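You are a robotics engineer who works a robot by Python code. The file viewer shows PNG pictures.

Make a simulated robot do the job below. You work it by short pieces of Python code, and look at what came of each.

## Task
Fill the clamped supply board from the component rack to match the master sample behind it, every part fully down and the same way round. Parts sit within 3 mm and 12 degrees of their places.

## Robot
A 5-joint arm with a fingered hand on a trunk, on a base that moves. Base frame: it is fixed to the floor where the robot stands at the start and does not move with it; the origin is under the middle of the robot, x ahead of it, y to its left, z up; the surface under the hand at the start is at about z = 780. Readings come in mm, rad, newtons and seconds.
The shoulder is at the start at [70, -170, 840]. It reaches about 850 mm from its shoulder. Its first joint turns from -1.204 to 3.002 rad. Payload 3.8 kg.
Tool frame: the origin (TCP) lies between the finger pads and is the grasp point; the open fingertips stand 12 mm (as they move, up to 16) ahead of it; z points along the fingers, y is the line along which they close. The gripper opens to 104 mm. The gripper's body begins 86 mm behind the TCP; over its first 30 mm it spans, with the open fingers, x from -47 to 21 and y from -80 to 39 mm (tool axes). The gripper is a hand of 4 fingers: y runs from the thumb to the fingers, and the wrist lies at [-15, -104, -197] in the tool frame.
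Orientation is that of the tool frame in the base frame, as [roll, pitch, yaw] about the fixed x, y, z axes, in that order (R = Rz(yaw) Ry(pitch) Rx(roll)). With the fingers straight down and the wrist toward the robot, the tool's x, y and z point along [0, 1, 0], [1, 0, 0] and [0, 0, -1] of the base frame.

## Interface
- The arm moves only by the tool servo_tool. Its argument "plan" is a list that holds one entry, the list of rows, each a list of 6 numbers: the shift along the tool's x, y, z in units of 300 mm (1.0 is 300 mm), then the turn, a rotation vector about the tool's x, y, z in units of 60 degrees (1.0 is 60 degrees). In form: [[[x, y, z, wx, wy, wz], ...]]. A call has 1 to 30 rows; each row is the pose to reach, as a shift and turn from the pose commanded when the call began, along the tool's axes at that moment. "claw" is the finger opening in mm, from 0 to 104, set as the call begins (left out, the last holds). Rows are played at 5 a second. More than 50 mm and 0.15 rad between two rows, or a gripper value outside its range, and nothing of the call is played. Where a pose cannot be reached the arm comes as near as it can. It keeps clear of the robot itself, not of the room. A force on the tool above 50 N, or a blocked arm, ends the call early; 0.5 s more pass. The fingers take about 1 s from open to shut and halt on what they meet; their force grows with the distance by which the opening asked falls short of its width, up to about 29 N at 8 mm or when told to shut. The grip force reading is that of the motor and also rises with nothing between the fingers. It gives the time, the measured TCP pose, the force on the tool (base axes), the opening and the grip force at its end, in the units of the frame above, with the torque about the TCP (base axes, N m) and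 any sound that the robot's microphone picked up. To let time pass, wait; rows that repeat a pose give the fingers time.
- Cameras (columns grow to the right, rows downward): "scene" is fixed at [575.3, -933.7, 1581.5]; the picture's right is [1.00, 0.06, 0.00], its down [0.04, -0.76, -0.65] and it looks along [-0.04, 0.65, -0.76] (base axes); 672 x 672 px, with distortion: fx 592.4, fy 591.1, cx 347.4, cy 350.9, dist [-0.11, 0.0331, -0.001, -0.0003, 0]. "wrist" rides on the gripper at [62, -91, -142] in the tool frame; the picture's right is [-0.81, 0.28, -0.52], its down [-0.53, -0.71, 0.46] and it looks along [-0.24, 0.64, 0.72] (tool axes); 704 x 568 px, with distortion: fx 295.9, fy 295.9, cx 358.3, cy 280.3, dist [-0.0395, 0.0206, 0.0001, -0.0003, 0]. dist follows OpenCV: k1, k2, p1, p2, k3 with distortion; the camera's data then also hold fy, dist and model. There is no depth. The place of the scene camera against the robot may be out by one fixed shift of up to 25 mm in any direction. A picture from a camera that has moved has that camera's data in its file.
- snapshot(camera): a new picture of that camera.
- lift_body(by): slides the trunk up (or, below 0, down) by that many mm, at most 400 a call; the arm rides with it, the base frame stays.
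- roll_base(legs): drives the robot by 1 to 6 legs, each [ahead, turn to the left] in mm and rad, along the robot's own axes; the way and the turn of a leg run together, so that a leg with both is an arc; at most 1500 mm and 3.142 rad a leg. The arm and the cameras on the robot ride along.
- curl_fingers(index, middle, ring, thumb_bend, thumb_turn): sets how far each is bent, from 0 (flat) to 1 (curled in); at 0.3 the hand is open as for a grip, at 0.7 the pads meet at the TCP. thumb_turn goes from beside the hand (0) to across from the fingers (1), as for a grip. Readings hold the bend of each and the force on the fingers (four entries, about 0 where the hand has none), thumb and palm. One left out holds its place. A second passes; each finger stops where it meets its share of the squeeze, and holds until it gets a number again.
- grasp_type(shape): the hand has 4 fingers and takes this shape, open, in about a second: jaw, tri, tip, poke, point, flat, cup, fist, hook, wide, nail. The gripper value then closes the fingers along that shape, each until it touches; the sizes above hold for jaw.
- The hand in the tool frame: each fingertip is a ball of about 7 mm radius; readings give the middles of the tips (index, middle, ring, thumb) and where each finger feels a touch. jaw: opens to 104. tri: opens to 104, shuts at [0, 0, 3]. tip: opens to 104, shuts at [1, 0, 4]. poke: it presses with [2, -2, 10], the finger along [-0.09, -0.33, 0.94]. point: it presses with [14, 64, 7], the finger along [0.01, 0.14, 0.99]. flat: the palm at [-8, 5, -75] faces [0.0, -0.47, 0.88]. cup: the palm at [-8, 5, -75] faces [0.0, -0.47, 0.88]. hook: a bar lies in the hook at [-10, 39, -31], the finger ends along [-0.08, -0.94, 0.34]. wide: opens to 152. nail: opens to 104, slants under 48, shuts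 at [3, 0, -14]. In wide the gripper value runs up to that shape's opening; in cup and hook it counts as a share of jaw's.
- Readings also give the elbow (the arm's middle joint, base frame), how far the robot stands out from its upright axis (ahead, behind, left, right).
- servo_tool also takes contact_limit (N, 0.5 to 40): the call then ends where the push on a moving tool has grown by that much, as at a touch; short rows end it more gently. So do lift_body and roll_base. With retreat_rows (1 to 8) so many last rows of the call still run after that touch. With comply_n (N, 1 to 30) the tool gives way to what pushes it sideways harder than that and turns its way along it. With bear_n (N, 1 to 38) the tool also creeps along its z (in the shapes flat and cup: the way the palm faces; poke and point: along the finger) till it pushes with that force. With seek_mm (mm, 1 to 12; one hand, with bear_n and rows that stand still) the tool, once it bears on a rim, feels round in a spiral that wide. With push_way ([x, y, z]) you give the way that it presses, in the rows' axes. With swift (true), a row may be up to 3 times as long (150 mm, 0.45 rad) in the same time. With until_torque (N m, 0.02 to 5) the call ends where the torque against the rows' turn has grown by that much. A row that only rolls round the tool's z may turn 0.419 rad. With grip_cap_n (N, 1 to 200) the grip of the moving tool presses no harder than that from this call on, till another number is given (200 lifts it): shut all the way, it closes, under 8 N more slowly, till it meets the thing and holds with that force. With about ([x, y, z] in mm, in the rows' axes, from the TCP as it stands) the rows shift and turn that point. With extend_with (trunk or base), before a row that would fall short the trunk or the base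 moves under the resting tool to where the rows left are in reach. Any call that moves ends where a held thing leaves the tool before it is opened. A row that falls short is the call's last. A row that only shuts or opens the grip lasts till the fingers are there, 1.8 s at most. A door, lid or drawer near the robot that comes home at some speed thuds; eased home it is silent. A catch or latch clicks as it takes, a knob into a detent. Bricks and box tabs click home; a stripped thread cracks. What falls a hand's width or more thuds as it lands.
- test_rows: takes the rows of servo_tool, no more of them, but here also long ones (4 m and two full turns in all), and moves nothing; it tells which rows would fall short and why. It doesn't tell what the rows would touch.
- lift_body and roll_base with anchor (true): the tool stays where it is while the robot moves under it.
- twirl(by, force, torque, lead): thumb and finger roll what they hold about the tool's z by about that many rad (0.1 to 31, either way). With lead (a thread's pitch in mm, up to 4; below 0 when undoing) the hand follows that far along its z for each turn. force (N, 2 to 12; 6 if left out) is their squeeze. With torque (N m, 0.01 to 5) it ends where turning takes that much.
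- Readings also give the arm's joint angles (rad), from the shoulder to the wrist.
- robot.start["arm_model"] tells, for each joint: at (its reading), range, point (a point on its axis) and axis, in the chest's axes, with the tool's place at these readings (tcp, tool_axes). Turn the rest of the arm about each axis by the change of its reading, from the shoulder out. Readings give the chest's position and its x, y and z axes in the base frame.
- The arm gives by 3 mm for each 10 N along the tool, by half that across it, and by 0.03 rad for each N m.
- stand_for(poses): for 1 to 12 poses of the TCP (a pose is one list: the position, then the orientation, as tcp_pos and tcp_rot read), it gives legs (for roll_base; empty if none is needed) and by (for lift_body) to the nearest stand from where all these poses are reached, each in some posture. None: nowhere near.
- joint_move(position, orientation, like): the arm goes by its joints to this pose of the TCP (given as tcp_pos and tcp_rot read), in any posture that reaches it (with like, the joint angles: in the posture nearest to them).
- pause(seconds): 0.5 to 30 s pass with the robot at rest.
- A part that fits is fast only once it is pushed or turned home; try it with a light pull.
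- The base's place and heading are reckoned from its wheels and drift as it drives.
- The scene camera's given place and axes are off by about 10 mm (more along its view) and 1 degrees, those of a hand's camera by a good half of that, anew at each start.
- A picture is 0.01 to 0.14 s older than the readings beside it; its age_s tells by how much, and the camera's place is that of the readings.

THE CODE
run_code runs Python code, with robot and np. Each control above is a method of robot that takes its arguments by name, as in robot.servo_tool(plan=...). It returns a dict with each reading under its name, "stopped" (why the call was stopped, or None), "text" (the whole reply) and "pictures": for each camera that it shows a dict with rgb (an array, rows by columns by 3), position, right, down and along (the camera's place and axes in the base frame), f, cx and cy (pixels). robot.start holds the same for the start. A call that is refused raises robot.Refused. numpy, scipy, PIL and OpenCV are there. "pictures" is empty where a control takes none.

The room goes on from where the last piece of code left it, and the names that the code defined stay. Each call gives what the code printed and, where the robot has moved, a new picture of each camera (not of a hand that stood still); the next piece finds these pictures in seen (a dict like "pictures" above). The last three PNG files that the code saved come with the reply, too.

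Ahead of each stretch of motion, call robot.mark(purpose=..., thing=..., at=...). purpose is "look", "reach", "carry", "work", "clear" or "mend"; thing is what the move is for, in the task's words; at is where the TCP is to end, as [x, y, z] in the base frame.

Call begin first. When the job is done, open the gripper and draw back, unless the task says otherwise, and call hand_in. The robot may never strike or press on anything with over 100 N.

Request:
begin()

```text
The code runs in /workdir/runs/start0.
time_s: 0.0
tcp_pos: [596.4, -48.2, 1088.8]
tcp_rot: [3.14, 0.0, 1.57]
contact_force: [-0.9, -0.9, 0.6]
ft_torque: [0.01, -0.02, 0.0]
gripper_width: 103.6
grip_force: 0.0
shape: jaw
bend: [0.3, 0.3, 0.3, 0.3, 0.97]
finger forces: [0.1, 0.0, 0.1, 0.0, 0.0, 0.1]
fingertips: [[5.6, 58.7, 2.9], [-10.8, 59.3, 3.6], [-28.1, 59.2, 0.1], [-0.4, -59.1, 2.0]]
joint angles: [2.217, -0.175, 0.0, 0.365, 0.0, -1.934, 0.175]
elbow: [319.1, -110.6, 1067.1]
trunk travel left (down, up): [-292.0, 648.0]
robot x, y, heading: [0.7, -0.4, -0.002]
stands out: [672.0, 272.0, 309.0, 309.0]
chest position: [1.0, 0.1, 840.6]
chest axes: [[1.0, 0.0, 0.0], [0.0, 1.0, 0.0001], [0.0, -0.0001, 1.0]]
at 0 s; pictures: scene, wrist
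```

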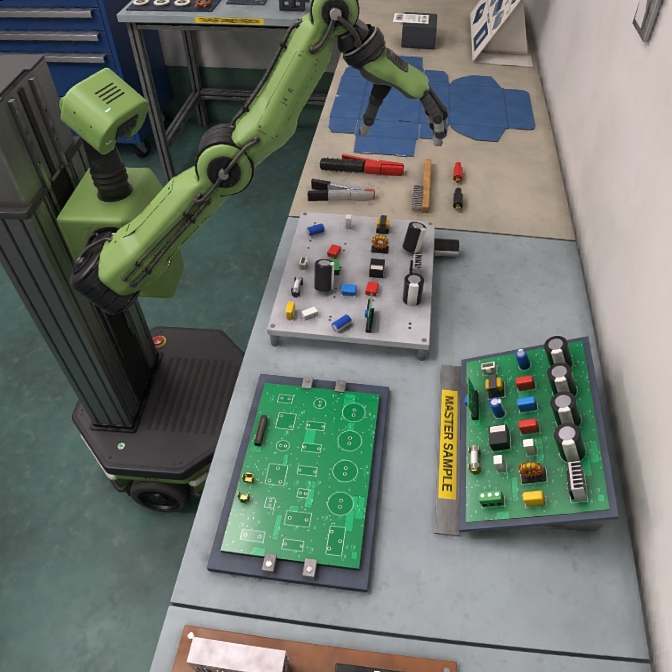

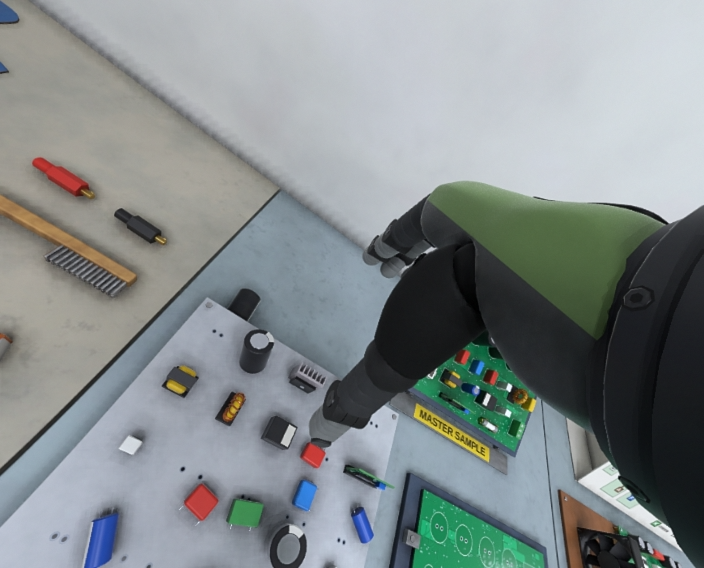

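```python
import cv2, os
from PIL import Image
print(robot.start.keys())
for k,v in robot.start.items():
    if k!='pictures': print(k, v if k!='text' else '')
for c,p in robot.start['pictures'].items():
    print(c,{k:(v if k!='rgb' else v.shape) for k,v in p.items()})
def crop(p,box,s,name):
    im=Image.fromarray(p['rgb']).crop(box)
    im=im.resize((int(im.width*s),int(im.height*s)),Image.LANCZOS); im.save(name)
sc=robot.start['pictures']['scene']
crop(sc,(255,195,475,375),5,'a.png')
crop(sc,(425,325,635,545),5,'b.png')
crop(sc,(195,365,405,600),4.5,'c.png')
print(os.getcwd())
```

```text
dict_keys(['stopped', 'text', 'time_s', 'tcp_pos', 'tcp_rot', 'contact_force', 'ft_torque', 'gripper_width', 'grip_force', 'shape', 'bend', 'finger forces', 'fingertips', 'joint angles', 'elbow', 'trunk travel left (down, up)', 'robot x, y, heading', 'stands out', 'chest position', 'chest axes', 'pictures', 'arm_model'])
stopped None
text 
time_s 0.0
tcp_pos [596.4, -48.2, 1088.8]
tcp_rot [3.14, 0.0, 1.57]
contact_force [-0.9, -0.9, 0.6]
ft_torque [0.01, -0.02, 0.0]
gripper_width 103.6
grip_force 0.0
shape jaw
bend [0.3, 0.3, 0.3, 0.3, 0.97]
finger forces [0.1, 0.0, 0.1, 0.0, 0.0, 0.1]
fingertips [[5.6, 58.7, 2.9], [-10.8, 59.3, 3.6], [-28.1, 59.2, 0.1], [-0.4, -59.1, 2.0]]
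joint angles [2.217, -0.175, 0.0, 0.365, 0.0, -1.934, 0.175]
elbow [319.1, -110.6, 1067.1]
trunk travel left (down, up) [-292.0, 648.0]
robot x, y, heading [0.7, -0.4, -0.002]
stands out [672.0, 272.0, 309.0, 309.0]
chest position [1.0, 0.1, 840.6]
chest axes [[1.0, 0.0, 0.0], [0.0, 1.0, 0.0001], [0.0, -0.0001, 1.0]]
arm_model {'at': [2.21604, -0.17436, 0.0, 0.36442, 0.0, -1.9347, 0.17436], 'range': [[-1.15192, 2.96706], [-0.40143, 2.56563], [0.0, 0.0], [0.03491, 2.51327], [0.0, 0.0], [-2.00713, 2.00713], [-3.00197, 3.00197]], 'point': [[70.0, -100.3, 0.1], [70.0, -169.5, 0.1], [150.1, -151.8, 60.4], [319.3, -110.6, 224.9], [391.5, -94.0, 285.0], [491.9, -62.8, 446.6], [525.0, -62.8, 402.7]], 'axis': [[0.0, -1.0, 0.0001], [0.6014, -0.0001, -0.7989], [0.0, 0.0, 0.0], [0.1386, -0.9848, 0.1044], [0.0, 0.0, 0.0], [0.1386, -0.9848, 0.1044], [0.6019, 0.0, -0.7986]], 'slides': [False, False, False, False, False, False, False], 'tcp': [596.3, -47.8, 249.3], 'tool_axes': [[-0.0001, 1.0, -0.0001], [1.0, 0.0001, 0.0001], [0.0001, -0.0001, -1.0]]}
scene {'position': array([ 575.3, -933.7, 1581.5]), 'right': array([0.9985, 0.055 , 0.    ]), 'down': array([ 0.0417, -0.7567, -0.6525]), 'along': array([-0.0359,  0.6515, -0.7578]), 'f': 592.4, 'cx': 347.4, 'cy': 350.9, 'fy': 591.1, 'dist': array([-0.11  ,  0.0331, -0.001 , -0.0003,  0.    ]), 'model': 'radial', 'age_s': 0.019, 'rgb': (672, 672, 3)}
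wrist {'position': array([ 504.6,   12.9, 1231.2]), 'right': array([ 0.2745, -0.8116,  0.5157]), 'down': array([-0.7138, -0.5313, -0.4564]), 'along': array([ 0.6444, -0.2429, -0.7251]), 'f': 295.9, 'cx': 358.3, 'cy': 280.3, 'fy': 295.9, 'dist': array([-0.0395,  0.0206,  0.0001, -0.0003,  0.    ]), 'model': 'radial', 'age_s': 0.024, 'rgb': (568, 704, 3)}
/workdir/runs/start0
at 0 s; pictures: a.png, b.png, c.png
```

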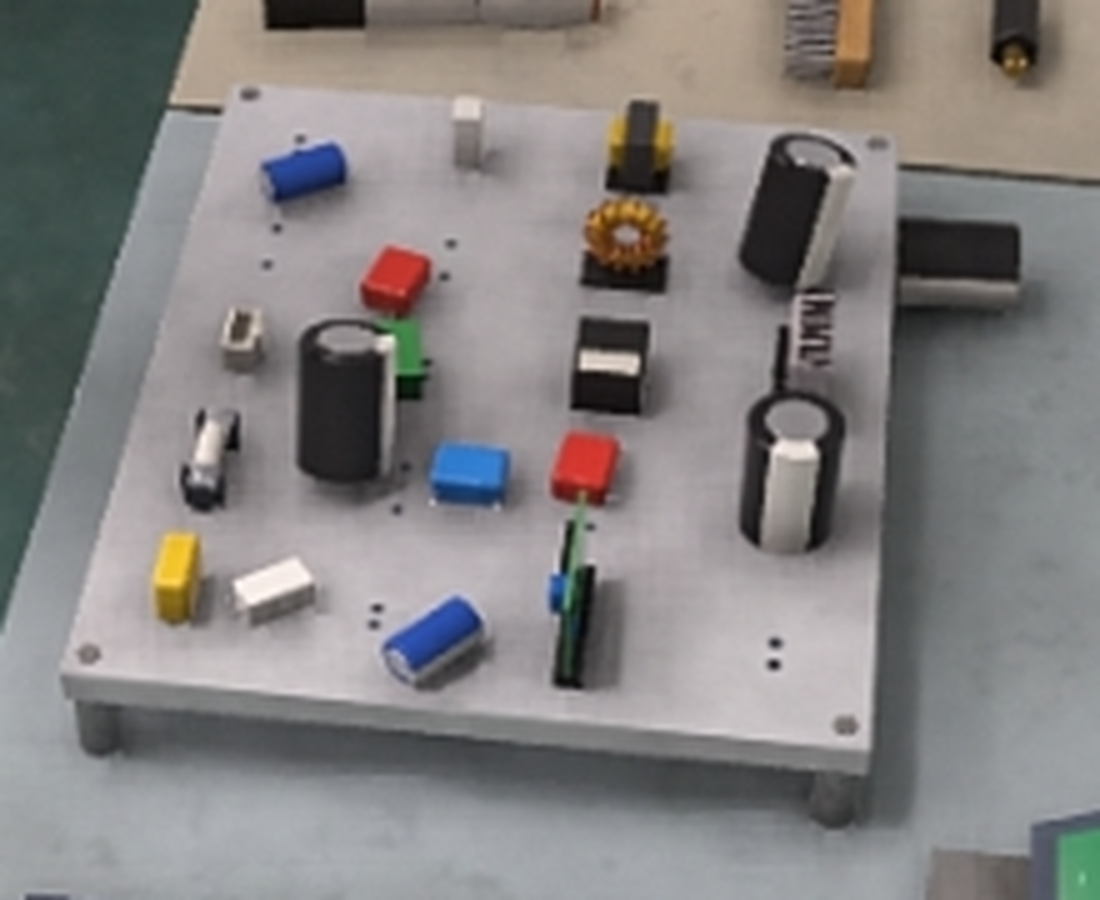

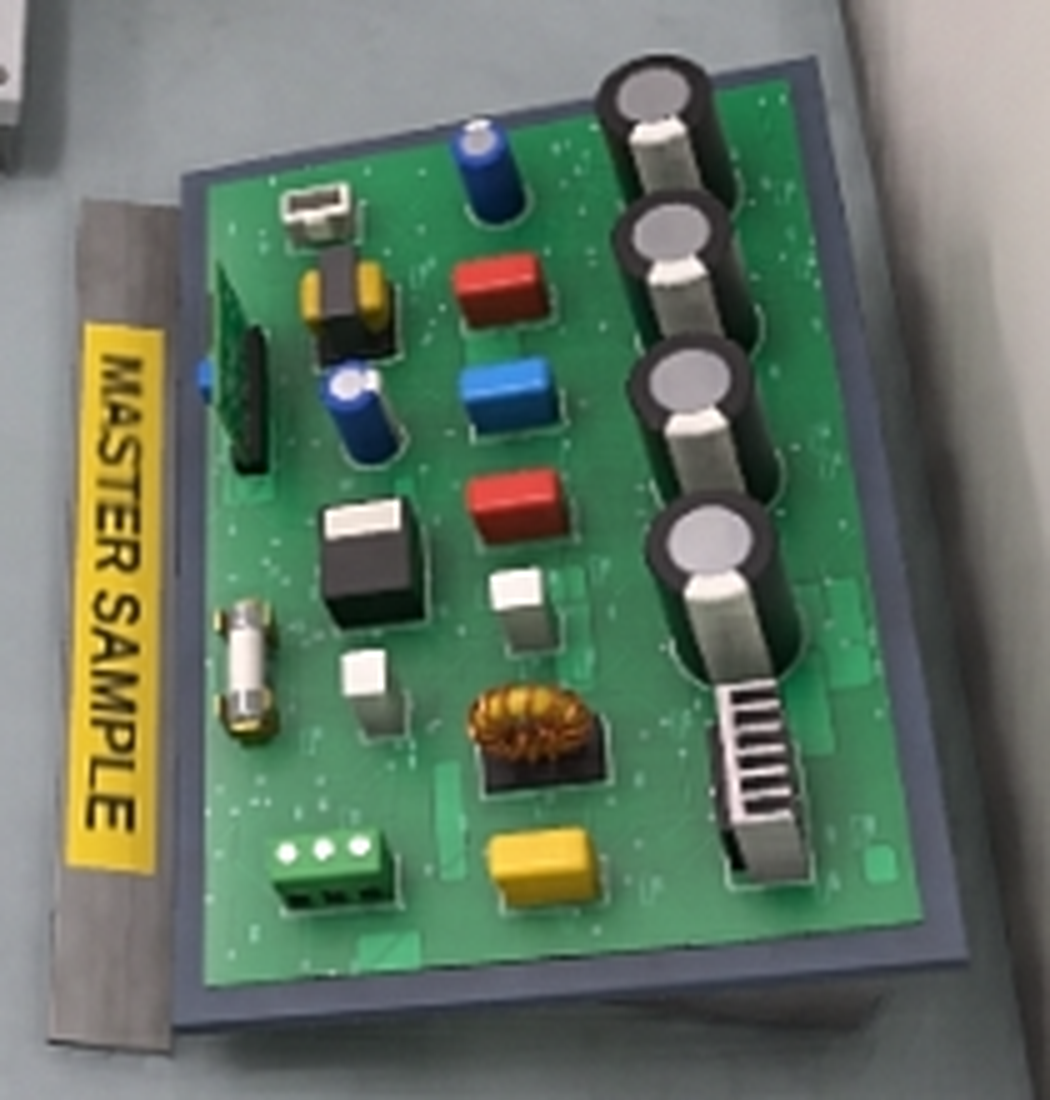

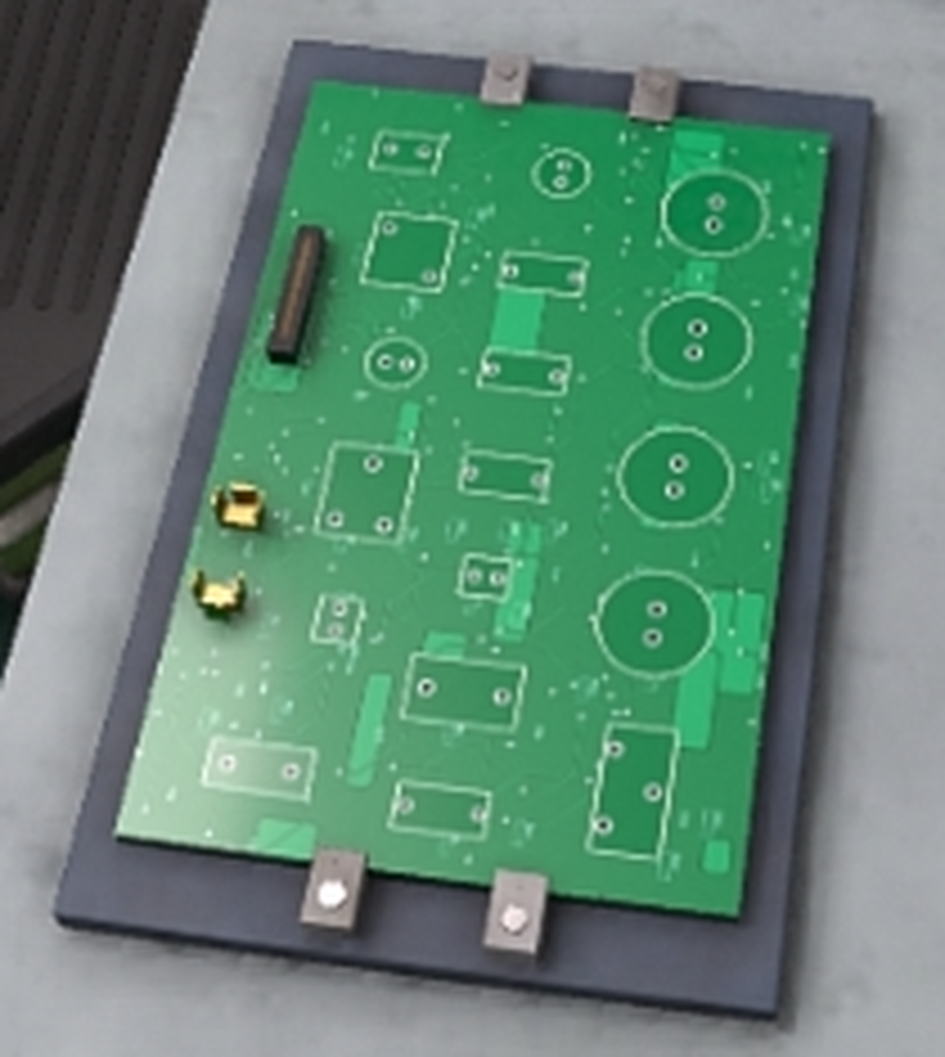

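```python
import time
w0=robot.start['pictures']['wrist']
crop(w0,(60,270,420,568),3.5,'a.png')
crop(w0,(380,320,600,568),4.5,'b.png')
s1=robot.snapshot(camera='scene'); print(s1.keys(), s1['text'])
print([m for m in dir(robot) if not m.startswith('_')])
```

```text
dict_keys(['stopped', 'text', 'taken', 'pictures']) taken
['Refused', 'start']
at 0 s; pictures: a.png, b.png
```

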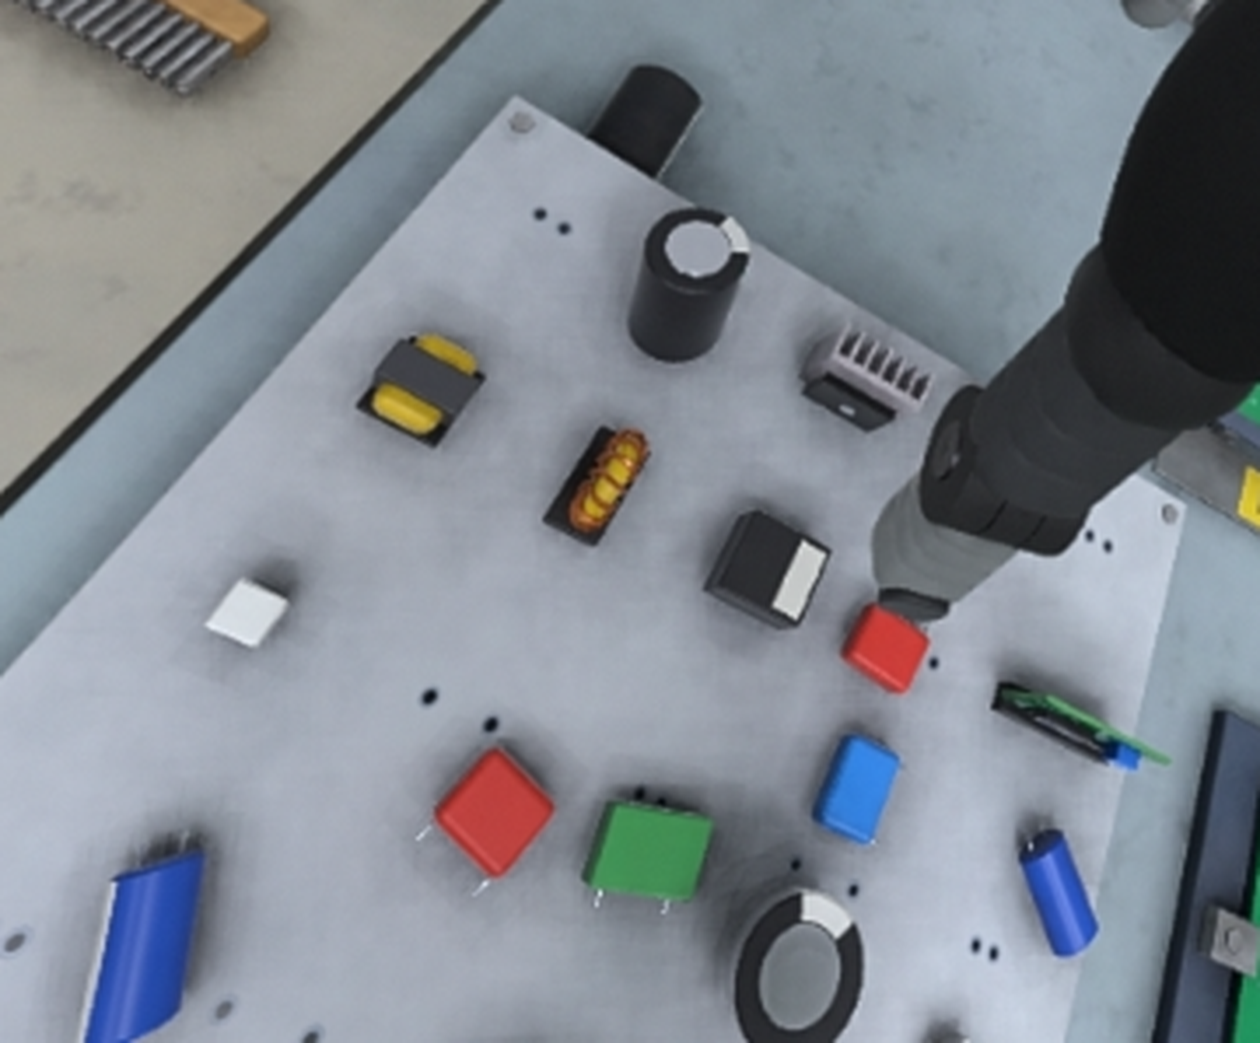

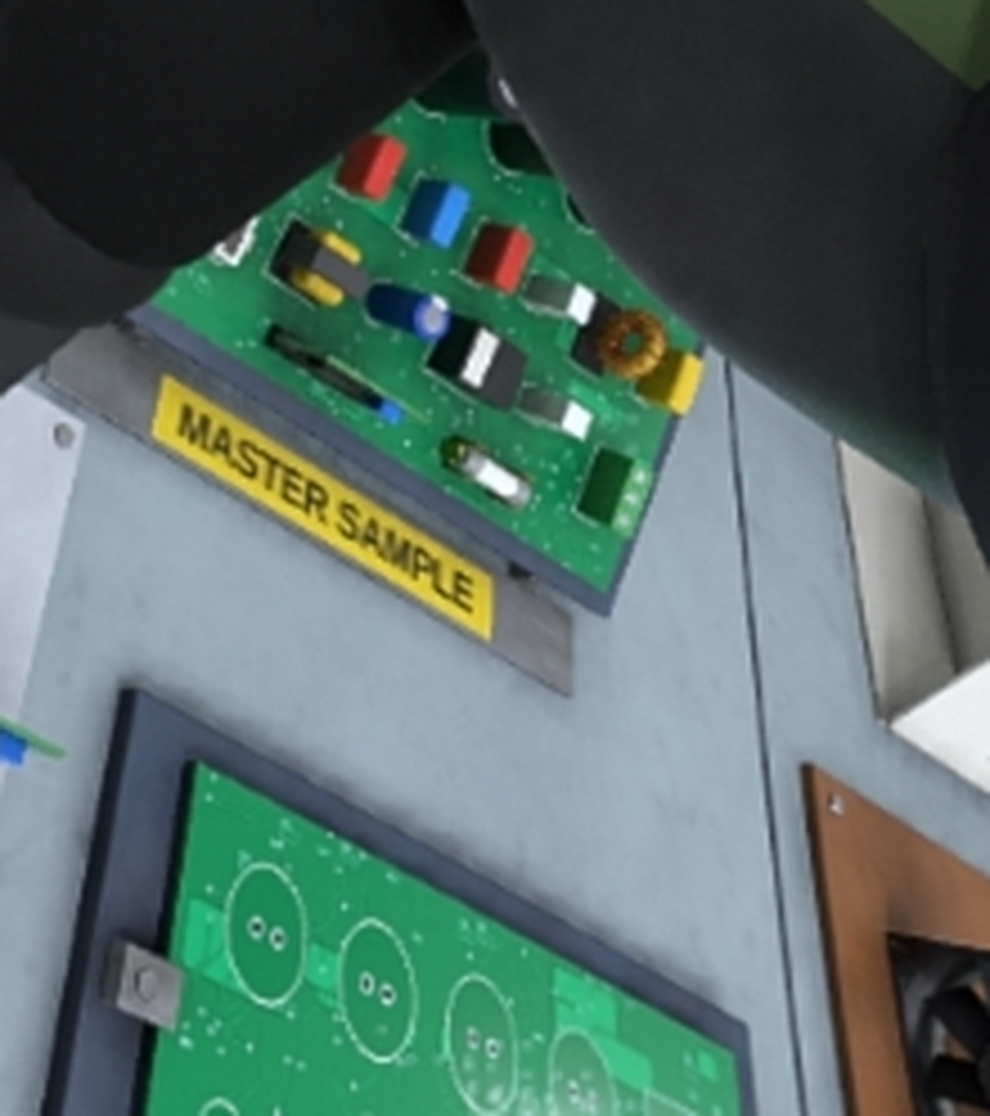

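```python
from scipy.spatial.transform import Rotation as Rot
from scipy.optimize import least_squares
np.set_printoptions(precision=2,suppress=True,linewidth=160)
def camRK(p):
    R=np.array([p['right'],p['down'],p['along']],float)
    U,_,Vt=np.linalg.svd(R); R=U@Vt
    K=np.array([[p['f'],0,p['cx']],[0,p['fy'],p['cy']],[0,0,1.]])
    return R,K,np.array(p['position'],float),np.array(p['dist'],float)
def proj(p,X):
    R,K,c,d=camRK(p); X=np.atleast_2d(np.array(X,float))
    Y=(X-c)@R.T; x=Y[:,0]/Y[:,2]; y=Y[:,1]/Y[:,2]; r2=x*x+y*y
    k=1+d[0]*r2+d[1]*r2*r2+d[4]*r2**3
    xd=x*k+2*d[2]*x*y+d[3]*(r2+2*x*x); yd=y*k+d[2]*(r2+2*y*y)+2*d[3]*x*y
    return np.stack([K[0,0]*xd+K[0,2],K[1,1]*yd+K[1,2]],1)
def ray(p,uv):
    R,K,c,d=camRK(p); uv=np.atleast_2d(np.array(uv,float))
    n=cv2.undistortPointsIter(uv.reshape(-1,1,2),K,d,None,None,(3,50,1e-9)).reshape(-1,2)
    v=np.c_[n,np.ones(len(n))]@R
    return c,v/np.linalg.norm(v,axis=1,keepdims=True)
def onz(p,uv,z):
    c,v=ray(p,uv); return c+v*((z-c[2])/v[:,2])[:,None]
def tri(obs):
    A=np.zeros((3,3));b=np.zeros(3);L=[]
    for p,uv in obs:
        c,v=ray(p,uv);v=v[0];M=np.eye(3)-np.outer(v,v);A+=M;b+=M@c;L.append((M,c))
    X=np.linalg.solve(A,b); return X,[round(float(np.linalg.norm(M@(X-c))),1) for M,c in L]
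def S(a,box,s): return (box[0]+a[0]/s-0.5,box[1]+a[1]/s-0.5)
ra=lambda a:S(a,(255,195),5); wa=lambda a:S(a,(60,270),3.5); wb=lambda a:S(a,(380,320),4.5); cb=lambda a:S(a,(195,365),4.5)
for n,a,b in [('screw far-left',ra((877,143)),wa((521,122))),('screw far-right',ra((846,724)),wa((1169,513))),('hole',ra((451,243)),wa((430,696))),('hole',ra((775,643)),wa((1090,536))),('hole',ra((376,608)),wa((976,945))),
  ('pcb corner',cb((830,133)),wb((197,762))),('cap1',cb((717,202)),wb((257,927))),('cap2',cb((697,328)),wb((367,984))),('fix',cb((874,100)),wb((137,690))),('fix2',cb((778,1012)),wb((746,1022)))]:
    print(n,*tri([(sc,a),(w0,b)]))
s2=robot.snapshot(camera='scene')
print(np.abs(s1['pictures']['scene']['rgb'].astype(int)-s2['pictures']['scene']['rgb']).mean(), np.abs(sc['rgb'].astype(int)-s2['pictures']['scene']['rgb']).mean())
print(os.listdir('.'))
```

```text
screw far-left [684.93  64.55 831.74] [6.4, 6.4]
screw far-right [ 666.04 -255.69  830.49] [2.2, 2.2]
hole [514.41 -14.92 838.36] [4.9, 4.9]
hole [ 641.8  -219.16  830.63] [2.7, 2.7]
hole [ 502.61 -212.04  833.85] [1.8, 1.8]
pcb corner [ 594.3  -354.82  803.02] [0.7, 0.7]
cap1 [ 555.6  -387.88  803.65] [0.1, 0.1]
cap2 [ 552.24 -440.3   802.72] [1.0, 1.0]
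fix [ 609.88 -332.    793.8 ] [1.4, 1.4]
fix2 [ 591.54 -669.05  789.3 ] [4.2, 4.2]
0.7993308000283447 0.799487286233938
['now.json', '.link', '.new', 'a.png', '.mark', 'c.png', '.shown', 'printed.txt', 'pics', 'b.png']
at 0 s; pictures: none, as the robot has not moved
```

```python
AM=robot.start['arm_model']; JI=[0,1,3,5,6]
q0=np.array(AM['at'])[JI]; PT=np.array(AM['point'])[JI]; AX=np.array(AM['axis'])[JI]; AX/=np.linalg.norm(AX,axis=1,keepdims=True)
RNG=np.array(AM['range'])[JI]
T0=np.eye(4); T0[:3,:3]=np.array(AM['tool_axes']).T; T0[:3,3]=AM['tcp']
def rodr(a,t):
    K=np.array([[0,-a[2],a[1]],[a[2],0,-a[0]],[-a[1],a[0],0]]); return np.eye(3)+np.sin(t)*K+(1-np.cos(t))*K@K
def fk(q,full=False):
    T=np.eye(4); pts=[];axs=[]
    for i in range(5):
        pts.append(T[:3,:3]@PT[i]+T[:3,3]); axs.append(T[:3,:3]@AX[i])
        M=np.eye(4); M[:3,:3]=rodr(AX[i],q[i]-q0[i]); M[:3,3]=PT[i]-M[:3,:3]@PT[i]; T=T@M
    T=T@T0
    return (T,np.array(pts),np.array(axs)) if full else T
def ik(p,R,base=(0,0,0),seed=None,it=60):
    # returns q(5), chest z, err
    Rb=rodr([0,0,1],base[2]); pl=Rb.T@(np.array(p,float)-[base[0],base[1],0]); Rl=Rb.T@R
    x=np.r_[q0,840.] if seed is None else np.array(seed,float)
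    for k in range(it):
        T,pts,axs=fk(x[:5],True)
        e=np.r_[pl-T[:3,3]-[0,0,x[5]], 300*Rot.from_matrix(Rl@T[:3,:3].T).as_rotvec()]
        if np.linalg.norm(e)<0.02: break
        J=np.zeros((6,6)); J[:3,:5]=np.cross(axs,T[:3,3]-pts).T; J[3:,:5]=300*axs.T; J[2,5]=300
        d=np.linalg.solve(J.T@J+np.eye(6)*(4+0.5*np.linalg.norm(e)),J.T@e); m=np.abs(d).max()
        if m>0.4: d*=0.4/m
        d[5]*=300; x+=d
        x[:5]=np.clip(x[:5],RNG[:,0],RNG[:,1]); x[5]=np.clip(x[5],549,1488)
    return x,np.linalg.norm(e)
def Rz(a): return rodr([0,0,1],np.radians(a))
def Rx(a): return rodr([1,0,0],np.radians(a))
def Ry(a): return rodr([0,1,0],np.radians(a))
RD=np.array([[0,1,0],[1,0,0],[0,0,-1.]]).T
T,pts,axs=fk(q0,True); print(pts,axs,RNG)
print('j7 axis in tool',T[:3,:3].T@axs[4], T[:3,:3].T@(pts[4]-T[:3,3]),T[:3,:3].T@(pts[3]-T[:3,3]))
for name,p in [('rack mid',(560,-100,850)),('board mid',(500,-500,820))]:
    print(name)
    for sgn in (1,-1):
        seed=None
        for yaw in range(0,sgn*181,sgn*15):
            x,e=ik(p,Rz(yaw)@RD,seed=seed); seed=x
            T,pts,axs=fk(x[:5],True)
            print(yaw,x,round(e,1),'elbow',pts[2]+[0,0,x[5]])
```

```text
[[  70.  -100.3    0.1]
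 [  70.  -169.5    0.1]
 [ 319.3 -110.6  224.9]
 [ 491.9  -62.8  446.6]
 [ 525.   -62.8  402.7]] [[ 0.   -1.    0.  ]
 [ 0.6  -0.   -0.8 ]
 [ 0.14 -0.98  0.1 ]
 [ 0.14 -0.98  0.1 ]
 [ 0.6   0.   -0.8 ]] [[-1.15  2.97]
 [-0.4   2.57]
 [ 0.03  2.51]
 [-2.01  2.01]
 [-3.    3.  ]]
j7 axis in tool [0.  0.6 0.8] [ -15.01  -71.29 -153.41] [ -15.01 -104.38 -197.31]
rack mid
0 [  2.22  -0.09   0.54  -2.01   0.09 569.78] 38.6 elbow [ 321.81 -138.54  797.45]
15 [   0.62   -0.15    2.06   -2.01   -0.21 1072.5 ] 101.3 elbow [ 288.71 -120.3   815.91]
30 [   0.48   -0.22    2.19   -1.87   -0.44 1103.24] 147.7 elbow [249.56 -97.05 822.89]
45 [   0.44   -0.27    2.16   -1.86   -0.66 1118.24] 161.9 elbow [236.67 -77.83 835.56]
60 [   0.43   -0.32    2.13   -1.87   -0.88 1132.16] 188.8 elbow [230.08 -62.06 851.23]
75 [   0.41   -0.35    2.04   -1.79   -1.12 1155.97] 187.2 elbow [224.33 -52.35 875.7 ]
90 [   0.41   -0.38    2.09   -1.89   -1.32 1164.46] 260.1 elbow [222.88 -42.53 887.69]
105 [   0.41   -0.38    2.03   -1.89   -1.56 1185.65] 289.1 elbow [223.7  -42.18 909.5 ]
120 [   0.43   -0.36    1.94   -1.89   -1.81 1209.29] 310.2 elbow [229.26 -49.48 933.02]
135 [   0.47   -0.31    1.75   -1.88   -2.1  1236.73] 304.1 elbow [243.49 -67.15 961.93]
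150 [   0.59   -0.22    1.28   -1.89   -2.43 1283.41] 233.6 elbow [ 279.42  -96.12 1024.85]
165 [   0.87   -0.17    0.76   -2.01   -2.72 1281.6 ] 170.0 elbow [ 344.41 -113.1  1087.62]
180 [   1.04   -0.14    0.48   -2.01   -2.99 1255.1 ] 154.7 elbow [ 374.99 -121.05 1111.04]
0 [  2.22  -0.09   0.54  -2.01   0.09 569.78] 38.6 elbow [ 321.81 -138.54  797.45]
-15 [  2.97  -0.12   0.03  -1.44   0.27 549.  ] 433.6 elbow [  99.28 -127.49  886.05]
-30 [  2.97  -0.13   0.03  -1.14   0.42 550.03] 555.9 elbow [  99.22 -124.82  886.74]
-45 [  2.97  -0.05   0.03  -1.08   0.39 549.  ] 594.7 elbow [  99.65 -152.31  888.19]
-60 [  2.97  -0.03   0.03  -1.24   0.53 556.91] 574.2 elbow [  99.71 -160.5   896.41]
-75 [  2.97  -0.02   0.03  -1.33   0.71 572.34] 591.1 elbow [  99.72 -162.43  911.89]
-90 [  2.97  -0.02   0.03  -1.38   0.93 594.76] 628.6 elbow [  99.72 -162.51  934.31]
-105 [  2.97  -0.02   0.03  -1.4    1.16 623.73] 680.6 elbow [  99.71 -161.45  963.25]
-120 [  2.97  -0.03   0.03  -1.38   1.43 657.75] 748.9 elbow [  99.7  -158.5   997.19]
-135 [  2.97  -0.06   0.03  -1.25   1.73 684.49] 848.6 elbow [  99.62 -148.93 1023.49]
-150 [  2.97  -0.31   0.03  -2.01   2.57 733.88] 642.5 elbow [  96.84  -64.45 1057.09]
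-165 [  1.97  -0.19   0.03  -2.01   3.   924.76] 246.1 elbow [ 365.14 -105.6  1082.86]
-180 [  1.56  -0.18   0.52  -2.01   3.   968.1 ] 287.0 elbow [ 404.13 -107.41  993.74]
board mid
0 [  2.22   0.6    0.44  -2.01  -0.6  616.88] 1.6 elbow [ 275.31 -362.26  808.93]
15 [  2.41   0.64   0.03  -1.83  -0.83 644.54] 15.7 elbow [ 229.06 -372.22  867.71]
30 [  2.53   0.7    0.03  -1.76  -1.07 689.31] 146.3 elbow [ 194.49 -388.73  918.75]
45 [  2.58   0.76   0.03  -1.77  -1.32 732.33] 220.8 elbow [ 176.81 -403.17  956.36]
60 [  2.56   0.8    0.03  -1.81  -1.57 781.79] 264.4 elbow [ 175.33 -414.06  994.61]
75 [  2.47   0.83   0.03  -1.86  -1.84 840.58] 288.6 elbow [ 189.06 -420.   1038.75]
90 [  2.33   0.83   0.03  -1.88  -2.14 911.  ] 301.4 elbow [ 216.53 -420.11 1089.65]
105 [  2.13   0.81   0.03  -1.85  -2.45 999.84] 314.6 elbow [ 253.92 -414.45 1149.35]
120 [   1.9     0.76    0.03   -1.71   -2.76 1125.02] 358.2 elbow [ 293.51 -403.26 1232.6 ]
135 [   1.69    0.67    0.03   -1.66   -3.   1178.62] 310.6 elbow [ 331.2  -380.07 1238.59]
150 [  1.53   0.62   0.35  -2.01  -3.   967.97] 108.4 elbow [ 346.58 -367.73  987.04]
165 [   1.3     0.6     0.5    -2.01   -3.   1024.5 ] 162.6 elbow [ 347.55 -361.83  978.52]
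180 [   1.08    0.57    0.57   -2.01   -3.   1122.49] 221.6 elbow [ 336.62 -352.71 1015.36]
0 [  2.22   0.6    0.44  -2.01  -0.6  616.88] 1.6 elbow [ 275.31 -362.26  808.93]
-15 [  1.98   0.62   0.85  -2.01  -0.39 637.85] 51.9 elbow [ 312.83 -365.89  774.41]
-30 [  1.73   0.66   1.18  -2.01  -0.16 686.68] 84.2 elbow [ 331.4  -376.35  757.75]
-45 [  1.47   0.7    1.43  -2.01   0.11 750.72] 101.7 elbow [ 331.16 -388.45  754.1 ]
-60 [  1.2    0.74   1.6   -2.01   0.42 828.09] 105.9 elbow [ 314.33 -398.46  764.72]
-75 [  0.9    0.75   1.69  -2.01   0.79 927.63] 89.1 elbow [ 282.17 -402.01  797.07]
-90 [  0.77   0.76   1.72  -2.01   1.07 972.27] 30.4 elbow [ 261.38 -404.18  816.  ]
-105 [  0.76   0.79   1.77  -2.01   1.26 972.27] 96.3 elbow [ 257.28 -410.1   820.09]
-120 [   0.69    0.74    1.7    -2.01    1.56 1023.88] 126.5 elbow [ 252.25 -398.24  849.01]
-135 [   0.74    0.74    1.64   -2.01    1.75 1023.88] 160.9 elbow [ 261.63 -397.25  857.97]
-150 [   0.75    0.68    1.45   -2.01    2.04 1061.45] 151.4 elbow [ 272.23 -381.78  887.8 ]
-165 [   0.69    0.51    0.81   -1.79    2.44 1268.85] 127.3 elbow [ 280.95 -334.87 1058.47]
-180 [   0.9     0.54    0.68   -1.96    2.61 1199.86] 178.9 elbow [ 315.97 -344.07 1041.3 ]
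at 0 s; pictures: none, as the robot has not moved
```

```python
import matplotlib
print(matplotlib.__version__)
```

```text
Traceback (most recent call last):
  File "code5", line 2, in <module>
    import matplotlib
ModuleNotFoundError: No module named 'matplotlib'
at 0 s; pictures: none, as the robot has not moved
```

```python
print(os.cpu_count())
WT=np.array([-15.01,-104.38,-197.31]); A7=np.array([0,0.6019,0.7986]); A7/=np.linalg.norm(A7)
SH=np.array([70,-169.5,0.1])
Tz,ptz,axz=fk(np.zeros(5),True); print(Tz,ptz,axz)
```

```text
2
[[  -0.      0.8    -0.6    34.68]
 [   1.     -0.     -0.   -154.62]
 [  -0.     -0.6    -0.8  -843.27]
 [   0.      0.      0.      1.  ]] [[  70.   -100.3     0.1 ]
 [  69.99 -169.5     0.11]
 [  99.68 -169.56 -339.41]
 [  70.04 -169.58 -622.87]
 [  70.05 -169.59 -677.85]] [[ 0. -1.  0.]
 [-1. -0. -0.]
 [-0. -1.  0.]
 [-0. -1.  0.]
 [ 0. -0. -1.]]
at 0 s; pictures: none, as the robot has not moved
```

```python
src_kin='''
UA=np.array([29.69,0,-339.52]); FA=np.array([-29.64,0,-283.46]); LF=np.linalg.norm(FA)
def _branch(Wl,a7,zs,s1,s2):
    d=Wl[None,:]-np.c_[np.full(len(zs),70.),np.full(len(zs),-169.55),zs]
    n=np.cross(d,a7); nn=np.linalg.norm(n,axis=1,keepdims=True); n=s1*n/np.maximum(nn,1e-9)
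    q2=s2*np.arccos(np.clip(-n[:,1],-1,1)); q1=np.arctan2(-n[:,0]*s2,n[:,2]*s2)
    ex=np.c_[np.cos(q1),0*q1,np.sin(q1)]; ez=np.c_[-np.sin(q1)*np.cos(q2),np.sin(q2),np.cos(q1)*np.cos(q2)]
    f=d-UA[0]*ex-UA[2]*ez
    return np.linalg.norm(f,axis=1)-LF,q1,q2,n,ex,ez,f
ZS=np.arange(549,1489,4.)
def iks(p,R,base=(0,0,0),margin=0.0,zs=ZS):
    Rb=rodr([0,0,1],base[2]); pl=Rb.T@(np.array(p,float)-[base[0],base[1],0]); Rl=Rb.T@R
    Wl=pl+Rl@WT; a7=Rl@A7; out=[]
    if np.hypot(Wl[0]-70,Wl[1]+169.55)>626: return out
    for s1 in (1,-1):
        for s2 in (1,-1):
            r,q1,q2=_branch(Wl,a7,zs,s1,s2)[:3]
            ok=(q1>RNG[0,0]-.3)&(q2>RNG[1,0]-.1)&(q2<RNG[1,1]+.1)
            for i in np.nonzero((r[:-1]*r[1:]<0)&(ok[:-1]|ok[1:]))[0]:
                zz=np.linspace(zs[i],zs[i+1],9); rr=_branch(Wl,a7,zz,s1,s2)[0]; j=np.nonzero(rr[:-1]*rr[1:]<=0)[0][0]
                z=zz[j]+(zz[j+1]-zz[j])*rr[j]/(rr[j]-rr[j+1])
                e,a,b,n,ex,ez,f=[v[0] for v in _branch(Wl,a7,np.array([z]),s1,s2)]
                if abs(e)>0.5: continue
                ang=lambda u,v,ax: np.arctan2(np.cross(u,v)@ax,u@v)
                q4=ang(FA[0]*ex+FA[2]*ez,f,n)
                q6=(ang(-ez,a7,n)-q4+np.pi)%(2*np.pi)-np.pi
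                q7=ang(-n,Rl[:,0],a7)
                q=np.array([a,b,q4,q6,q7])
                if np.all(q>=RNG[:,0]+margin) and np.all(q<=RNG[:,1]-margin): out.append(np.r_[q,z-0.1])
    return out
def fkw(x,base=(0,0,0),full=False):
    T,pts,axs=fk(x[:5],True); B=np.eye(4); B[:3,:3]=rodr([0,0,1],base[2]); B[:3,3]=[base[0],base[1],x[5]]
    T=B@T
    return (T,pts@B[:3,:3].T+B[:3,3]) if full else T
'''
exec(src_kin)
t=time.time()
for p,yaw in [((596.3,-47.8,1089),3),((500,-500,820),0),((560,-100,850),20),((700,-400,820),-30)]:
    for x in iks(p,Rz(yaw)@RD):
        T=fkw(x); print(p,yaw,x,T[:3,3]-p,Rot.from_matrix(T[:3,:3]@(Rz(yaw)@RD).T).magnitude())
print(time.time()-t)
for y in (100,-50,-200,-350,-500,-650):
  for xx in (300,400,500,600,700,800):
    s=''
    for yaw in range(-180,180,6):
        L=iks((xx,y,830),Rz(yaw+.5)@RD)
        s+= '.' if not L else str(min(9,int((max(l[5] for l in L)-500)//100)))
    print('%4d %4d'%(xx,y),s[:30]+'|'+s[30:])
```

```text
(500, -500, 820) 0 [  -0.92    2.04    1.51    0.06    2.04 1160.96] [0.05 0.06 0.11] 0.0002536097482202515
(700, -400, 820) -30 [  1.25   0.38   1.02  -1.66   0.2  925.11] [ 0.01 -0.02  0.05] 0.00030431451693964395
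(700, -400, 820) -30 [   0.9     0.32    0.47   -0.78    0.33 1271.22] [ 0.02 -0.05  0.05] 0.0003079057507052799
0.02717137336730957
 300  100 ..............................|..............................
 400  100 ..............................|..............................
 500  100 ..............................|......9.......................
 600  100 ..............................|......8.......................
 700  100 ..............................|..2337........................
 800  100 ..............................|..............................
 300  -50 ..............................|..8...........................
 400  -50 ..............................|...876.......................9
 500  -50 8.............................|...86.........................
 600  -50 ..............................|0..7..........................
 700  -50 ..............................|.28...........................
 800  -50 ..............................|..............................
 300 -200 .............................8|.........666666666666.........
 400 -200 ............................7.|...5555555555.................
 500 -200 ............................6.|..............................
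 600 -200 .............................9|0.............................
 700 -200 .............................8|..............................
 800 -200 ..............................|..............................
 300 -350 ...9...............77777788777|777777777777771...............
 400 -350 .99.................677789.777|77777777776666666666..........
 500 -350 8.....................6789..66|6666666555554.................
 600 -350 ........................78...1|55544.........................
 700 -350 ..........................8322|..............................
 800 -350 ..............................|..............................
 300 -500 ...9.9999999888888999998888888|888887777777..................
 400 -500 8888888..7777888888899...77777|7777777766666666..............
 500 -500 ................6778899...7766|66666655554...................
 600 -500 ....................6783222665|554...........................
 700 -500 ........................443...|..............................
 800 -500 ..............................|..............................
 300 -650 .7888889999999999.....77777777|7777766666655............6....
 400 -650 .......77788888999......777776|6666655.......................
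 500 -650 ...............778833322226665|55............................
 600 -650 ....................64444.....|..............................
 700 -650 ..............................|..............................
 800 -650 ..............................|..............................
at 0 s; pictures: none, as the robot has not moved
```

```python
imgs=[sc['rgb'].astype(float)]+[robot.snapshot(camera='scene')['pictures']['scene']['rgb'].astype(float) for _ in range(4)]
sc0=dict(sc); sc0['rgb']=np.clip(np.mean(imgs,0)+.5,0,255).astype(np.uint8)
print('table front',onz(sc,[(170,605),(290,215),(150,672),(345,60)],780))
print('table back',onz(sc,[(655,672),(575,238),(520,0)],780))
print('base',onz(sc,[(75,435),(100,478),(170,480),(215,475),(245,350),(220,330),(150,325)],250))
print('wheel',onz(sc,[(160,510)],0),onz(sc,[(158,495)],100))
crop(sc0,(0,0,336,560),2.2,'a.png')
```

```text
table front [[ 326.11 -704.88  780.  ]
 [ 386.61  150.76  780.  ]
 [ 319.76 -789.98  780.  ]
 [ 461.27  997.51  780.  ]]
table back [[ 955.97 -760.7   780.  ]
 [1016.68  108.61  780.  ]
 [1126.34 1649.61  780.  ]]
base [[-205.89 -130.01  250.  ]
 [ -94.85 -252.81  250.  ]
 [  88.18 -245.01  250.  ]
 [ 200.13 -222.97  250.  ]
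 [ 207.45  197.69  250.  ]
 [ 116.45  274.2   250.  ]
 [-108.68  283.57  250.  ]]
wheel [[  -9.36 -214.64    0.  ]] [[  10.79 -215.95  100.  ]]
at 0 s; pictures: a.png
```

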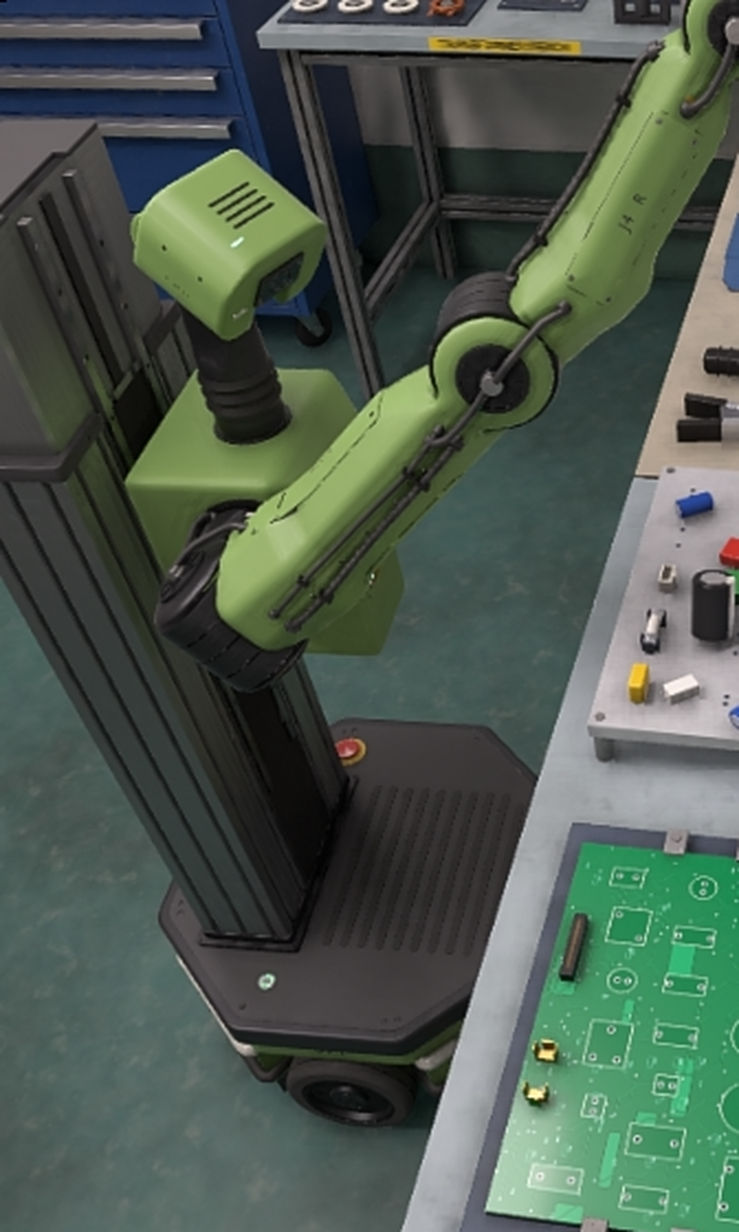

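```python
for y in (-440,-500,-560,-620,-690):
  for xx in range(-300,601,100):
    s=''
    for yaw in range(-180,180,6):
        L=iks((xx,y,830),Rz(yaw+.5)@RD,margin=0.03)
        s+= '.' if not L else str(min(9,int((max(l[5] for l in L)-500)//100)))
    print('%4d %4d'%(xx,y),s[:30]+'|'+s[30:])
```

```text
-300 -440 ............6.................|..............................
-200 -440 .............................9|99............................
-100 -440 ........9.....................|999...........................
   0 -440 .........99...................|999...........................
 100 -440 .........999888..............9|9999..........................
 200 -440 ........99988888888........999|988888........................
 300 -440 .....9998888888888888888988888|88888887777...................
 400 -440 .998...........777788899..7777|77777777777666666.............
 500 -440 ..................677889...766|6666666655554.................
 600 -440 .....................5789..166|55544.........................
-300 -500 ..............77..............|.77...........................
-200 -500 ........9....................8|888...........................
-100 -500 .........9..................99|999...........................
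   0 -500 ..........99.................9|9999..........................
 100 -500 ...........9998.............99|99988.........................
 200 -500 ..........999999888.......9999|8888888.......................
 300 -500 ...9.9999999888888999998888888|88888777777...................
 400 -500 .88888....777888888899...77777|7777777766666666..............
 500 -500 ................6778899....766|66666655554...................
 600 -500 ....................6783222265|554...........................
-300 -560 ............888777............|..............................
-200 -560 ....................888888888.|.87...........................
-100 -560 ..........................9999|9888..........................
   0 -560 ............9..............999|9988..........................
 100 -560 .............999..........9999|99888.........................
 200 -560 .............9999999...9999988|8888888.......................
 300 -560 ....9999999999999999..88888888|88877777777...................
 400 -560 77888888888888888999.....77777|7777766666666555............77
 500 -560 ...............778889.....7666|6666555.......................
 600 -560 ...................67833322655|4.............................
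-300 -620 ..........9.888877............|...........................21.
-200 -620 ............9...99888888887777|76............................
-100 -620 ....................9999..8888|8887..........................
   0 -620 ........................999998|88888.........................
 100 -620 ................9......9999998|888888........................
 200 -620 ....................8888888888|88887777......................
 300 -620 ....8999999999999.....88888887|77777777666...................
 400 -620 .....77778888889999......77777|7766666555....................
 500 -620 ..............6778883222226666|6555..........................
 600 -620 ...................674333335..|..............................
-300 -690 22222222223838877.............|..............................
-200 -690 ............89.8888887776.....|..............................
-100 -690 ..............999............7|666...........................
   0 -690 ................99999999888888|777776........................
 100 -690 ..................889998888888|8777776.......................
 200 -690 ....................8888888887|7777766665....................
 300 -690 67778888889999.........7777777|77666655......................
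 400 -690 ........67778888...22222276666|6655..........................
 500 -690 ...............67743333333555.|..............................
 600 -690 ..............................|..............................
at 0 s; pictures: none, as the robot has not moved
```

```python
r=robot.test_rows(plan=[[[0,0,-k*10/300,0,0,0] for k in range(1,16)]]); print(r['text']); print({k:v for k,v in r.items() if k not in('text','pictures')})
r=robot.test_rows(plan=[[[0,0,k*10/300,0,0,0] for k in range(1,16)]]); print(r['text'])
r=robot.stand_for(poses=[[500,-500,900,3.1416,0,1.5708]]); print(r['text'])
for rad in (430,500,570,640,710,780):
    s=''
    for yaw in range(-180,180,6):
        n=0
        for az in range(-100,1,5):
            L=iks((rad*np.cos(np.radians(az)),rad*np.sin(np.radians(az)),830),Rz(yaw+az+.5)@RD,margin=0.05,zs=np.arange(950,1400,6.))
            n+=bool(L)
        s+='.' if n==0 else str(min(n,9))
    print(rad,s[:30]+'|'+s[30:])
```

```text
would fall short: row 1, 2, 3, 4, 5, 6, 7, 8, 9, 10, 11, 12, 13, 14, 15 (row 1: the arm is stretched; short by 7.0 mm and 0.0 rad; the last pose is in reach with the trunk moved by 150.0 mm; with extend_with the robot looks for a place from which the rows are in reach)
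fingertips at the last pose, as now bent (base frame): [[654.0, -42.0, 1236.0], [655.0, -59.0, 1235.0], [655.0, -76.0, 1239.0], [537.0, -48.0, 1237.0]]
{'stopped': None, 'would fall short': 'row 1, 2, 3, 4, 5, 6, 7, 8, 9, 10, 11, 12, 13, 14, 15 (row 1: the arm is stretched; short by 7.0 mm and 0.0 rad; the last pose is in reach with the trunk moved by 150.0 mm; with extend_with the robot looks for a place from which the rows are in reach)', 'fingertips at the last pose, as now bent (base frame)': [[654.0, -42.0, 1236.0], [655.0, -59.0, 1235.0], [655.0, -76.0, 1239.0], [537.0, -48.0, 1237.0]]}
would fall short: row 2, 3, 4, 5, 6, 7, 8, 9, 10, 11, 12, 13, 14, 15 (row 2: joint 4 at its end (1 is at the shoulder); short by 11.0 mm and 0.017 rad; the last pose is in reach with the trunk moved by -150.0 mm; with extend_with the robot looks for a place from which the rows are in reach)
fingertips at the last pose, as now bent (base frame): [[654.0, -42.0, 936.0], [655.0, -59.0, 935.0], [655.0, -76.0, 939.0], [537.0, -48.0, 937.0]]
legs: []
by: 400.0
430 ...................1112347521.|..2552134468899955444333211...
500 11..................1113345987|65728867788998999655333222....
570 ......1.1....1...1111112244556|642388788889999999964432211...
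640 ......1111121..111111222333334|3214989999999999999953221111..
710 .......11112223332221222323233|233599999999999999988321......
780 ............322223223334333333|2235999999999863..............
at 0 s; pictures: scene, wrist
```

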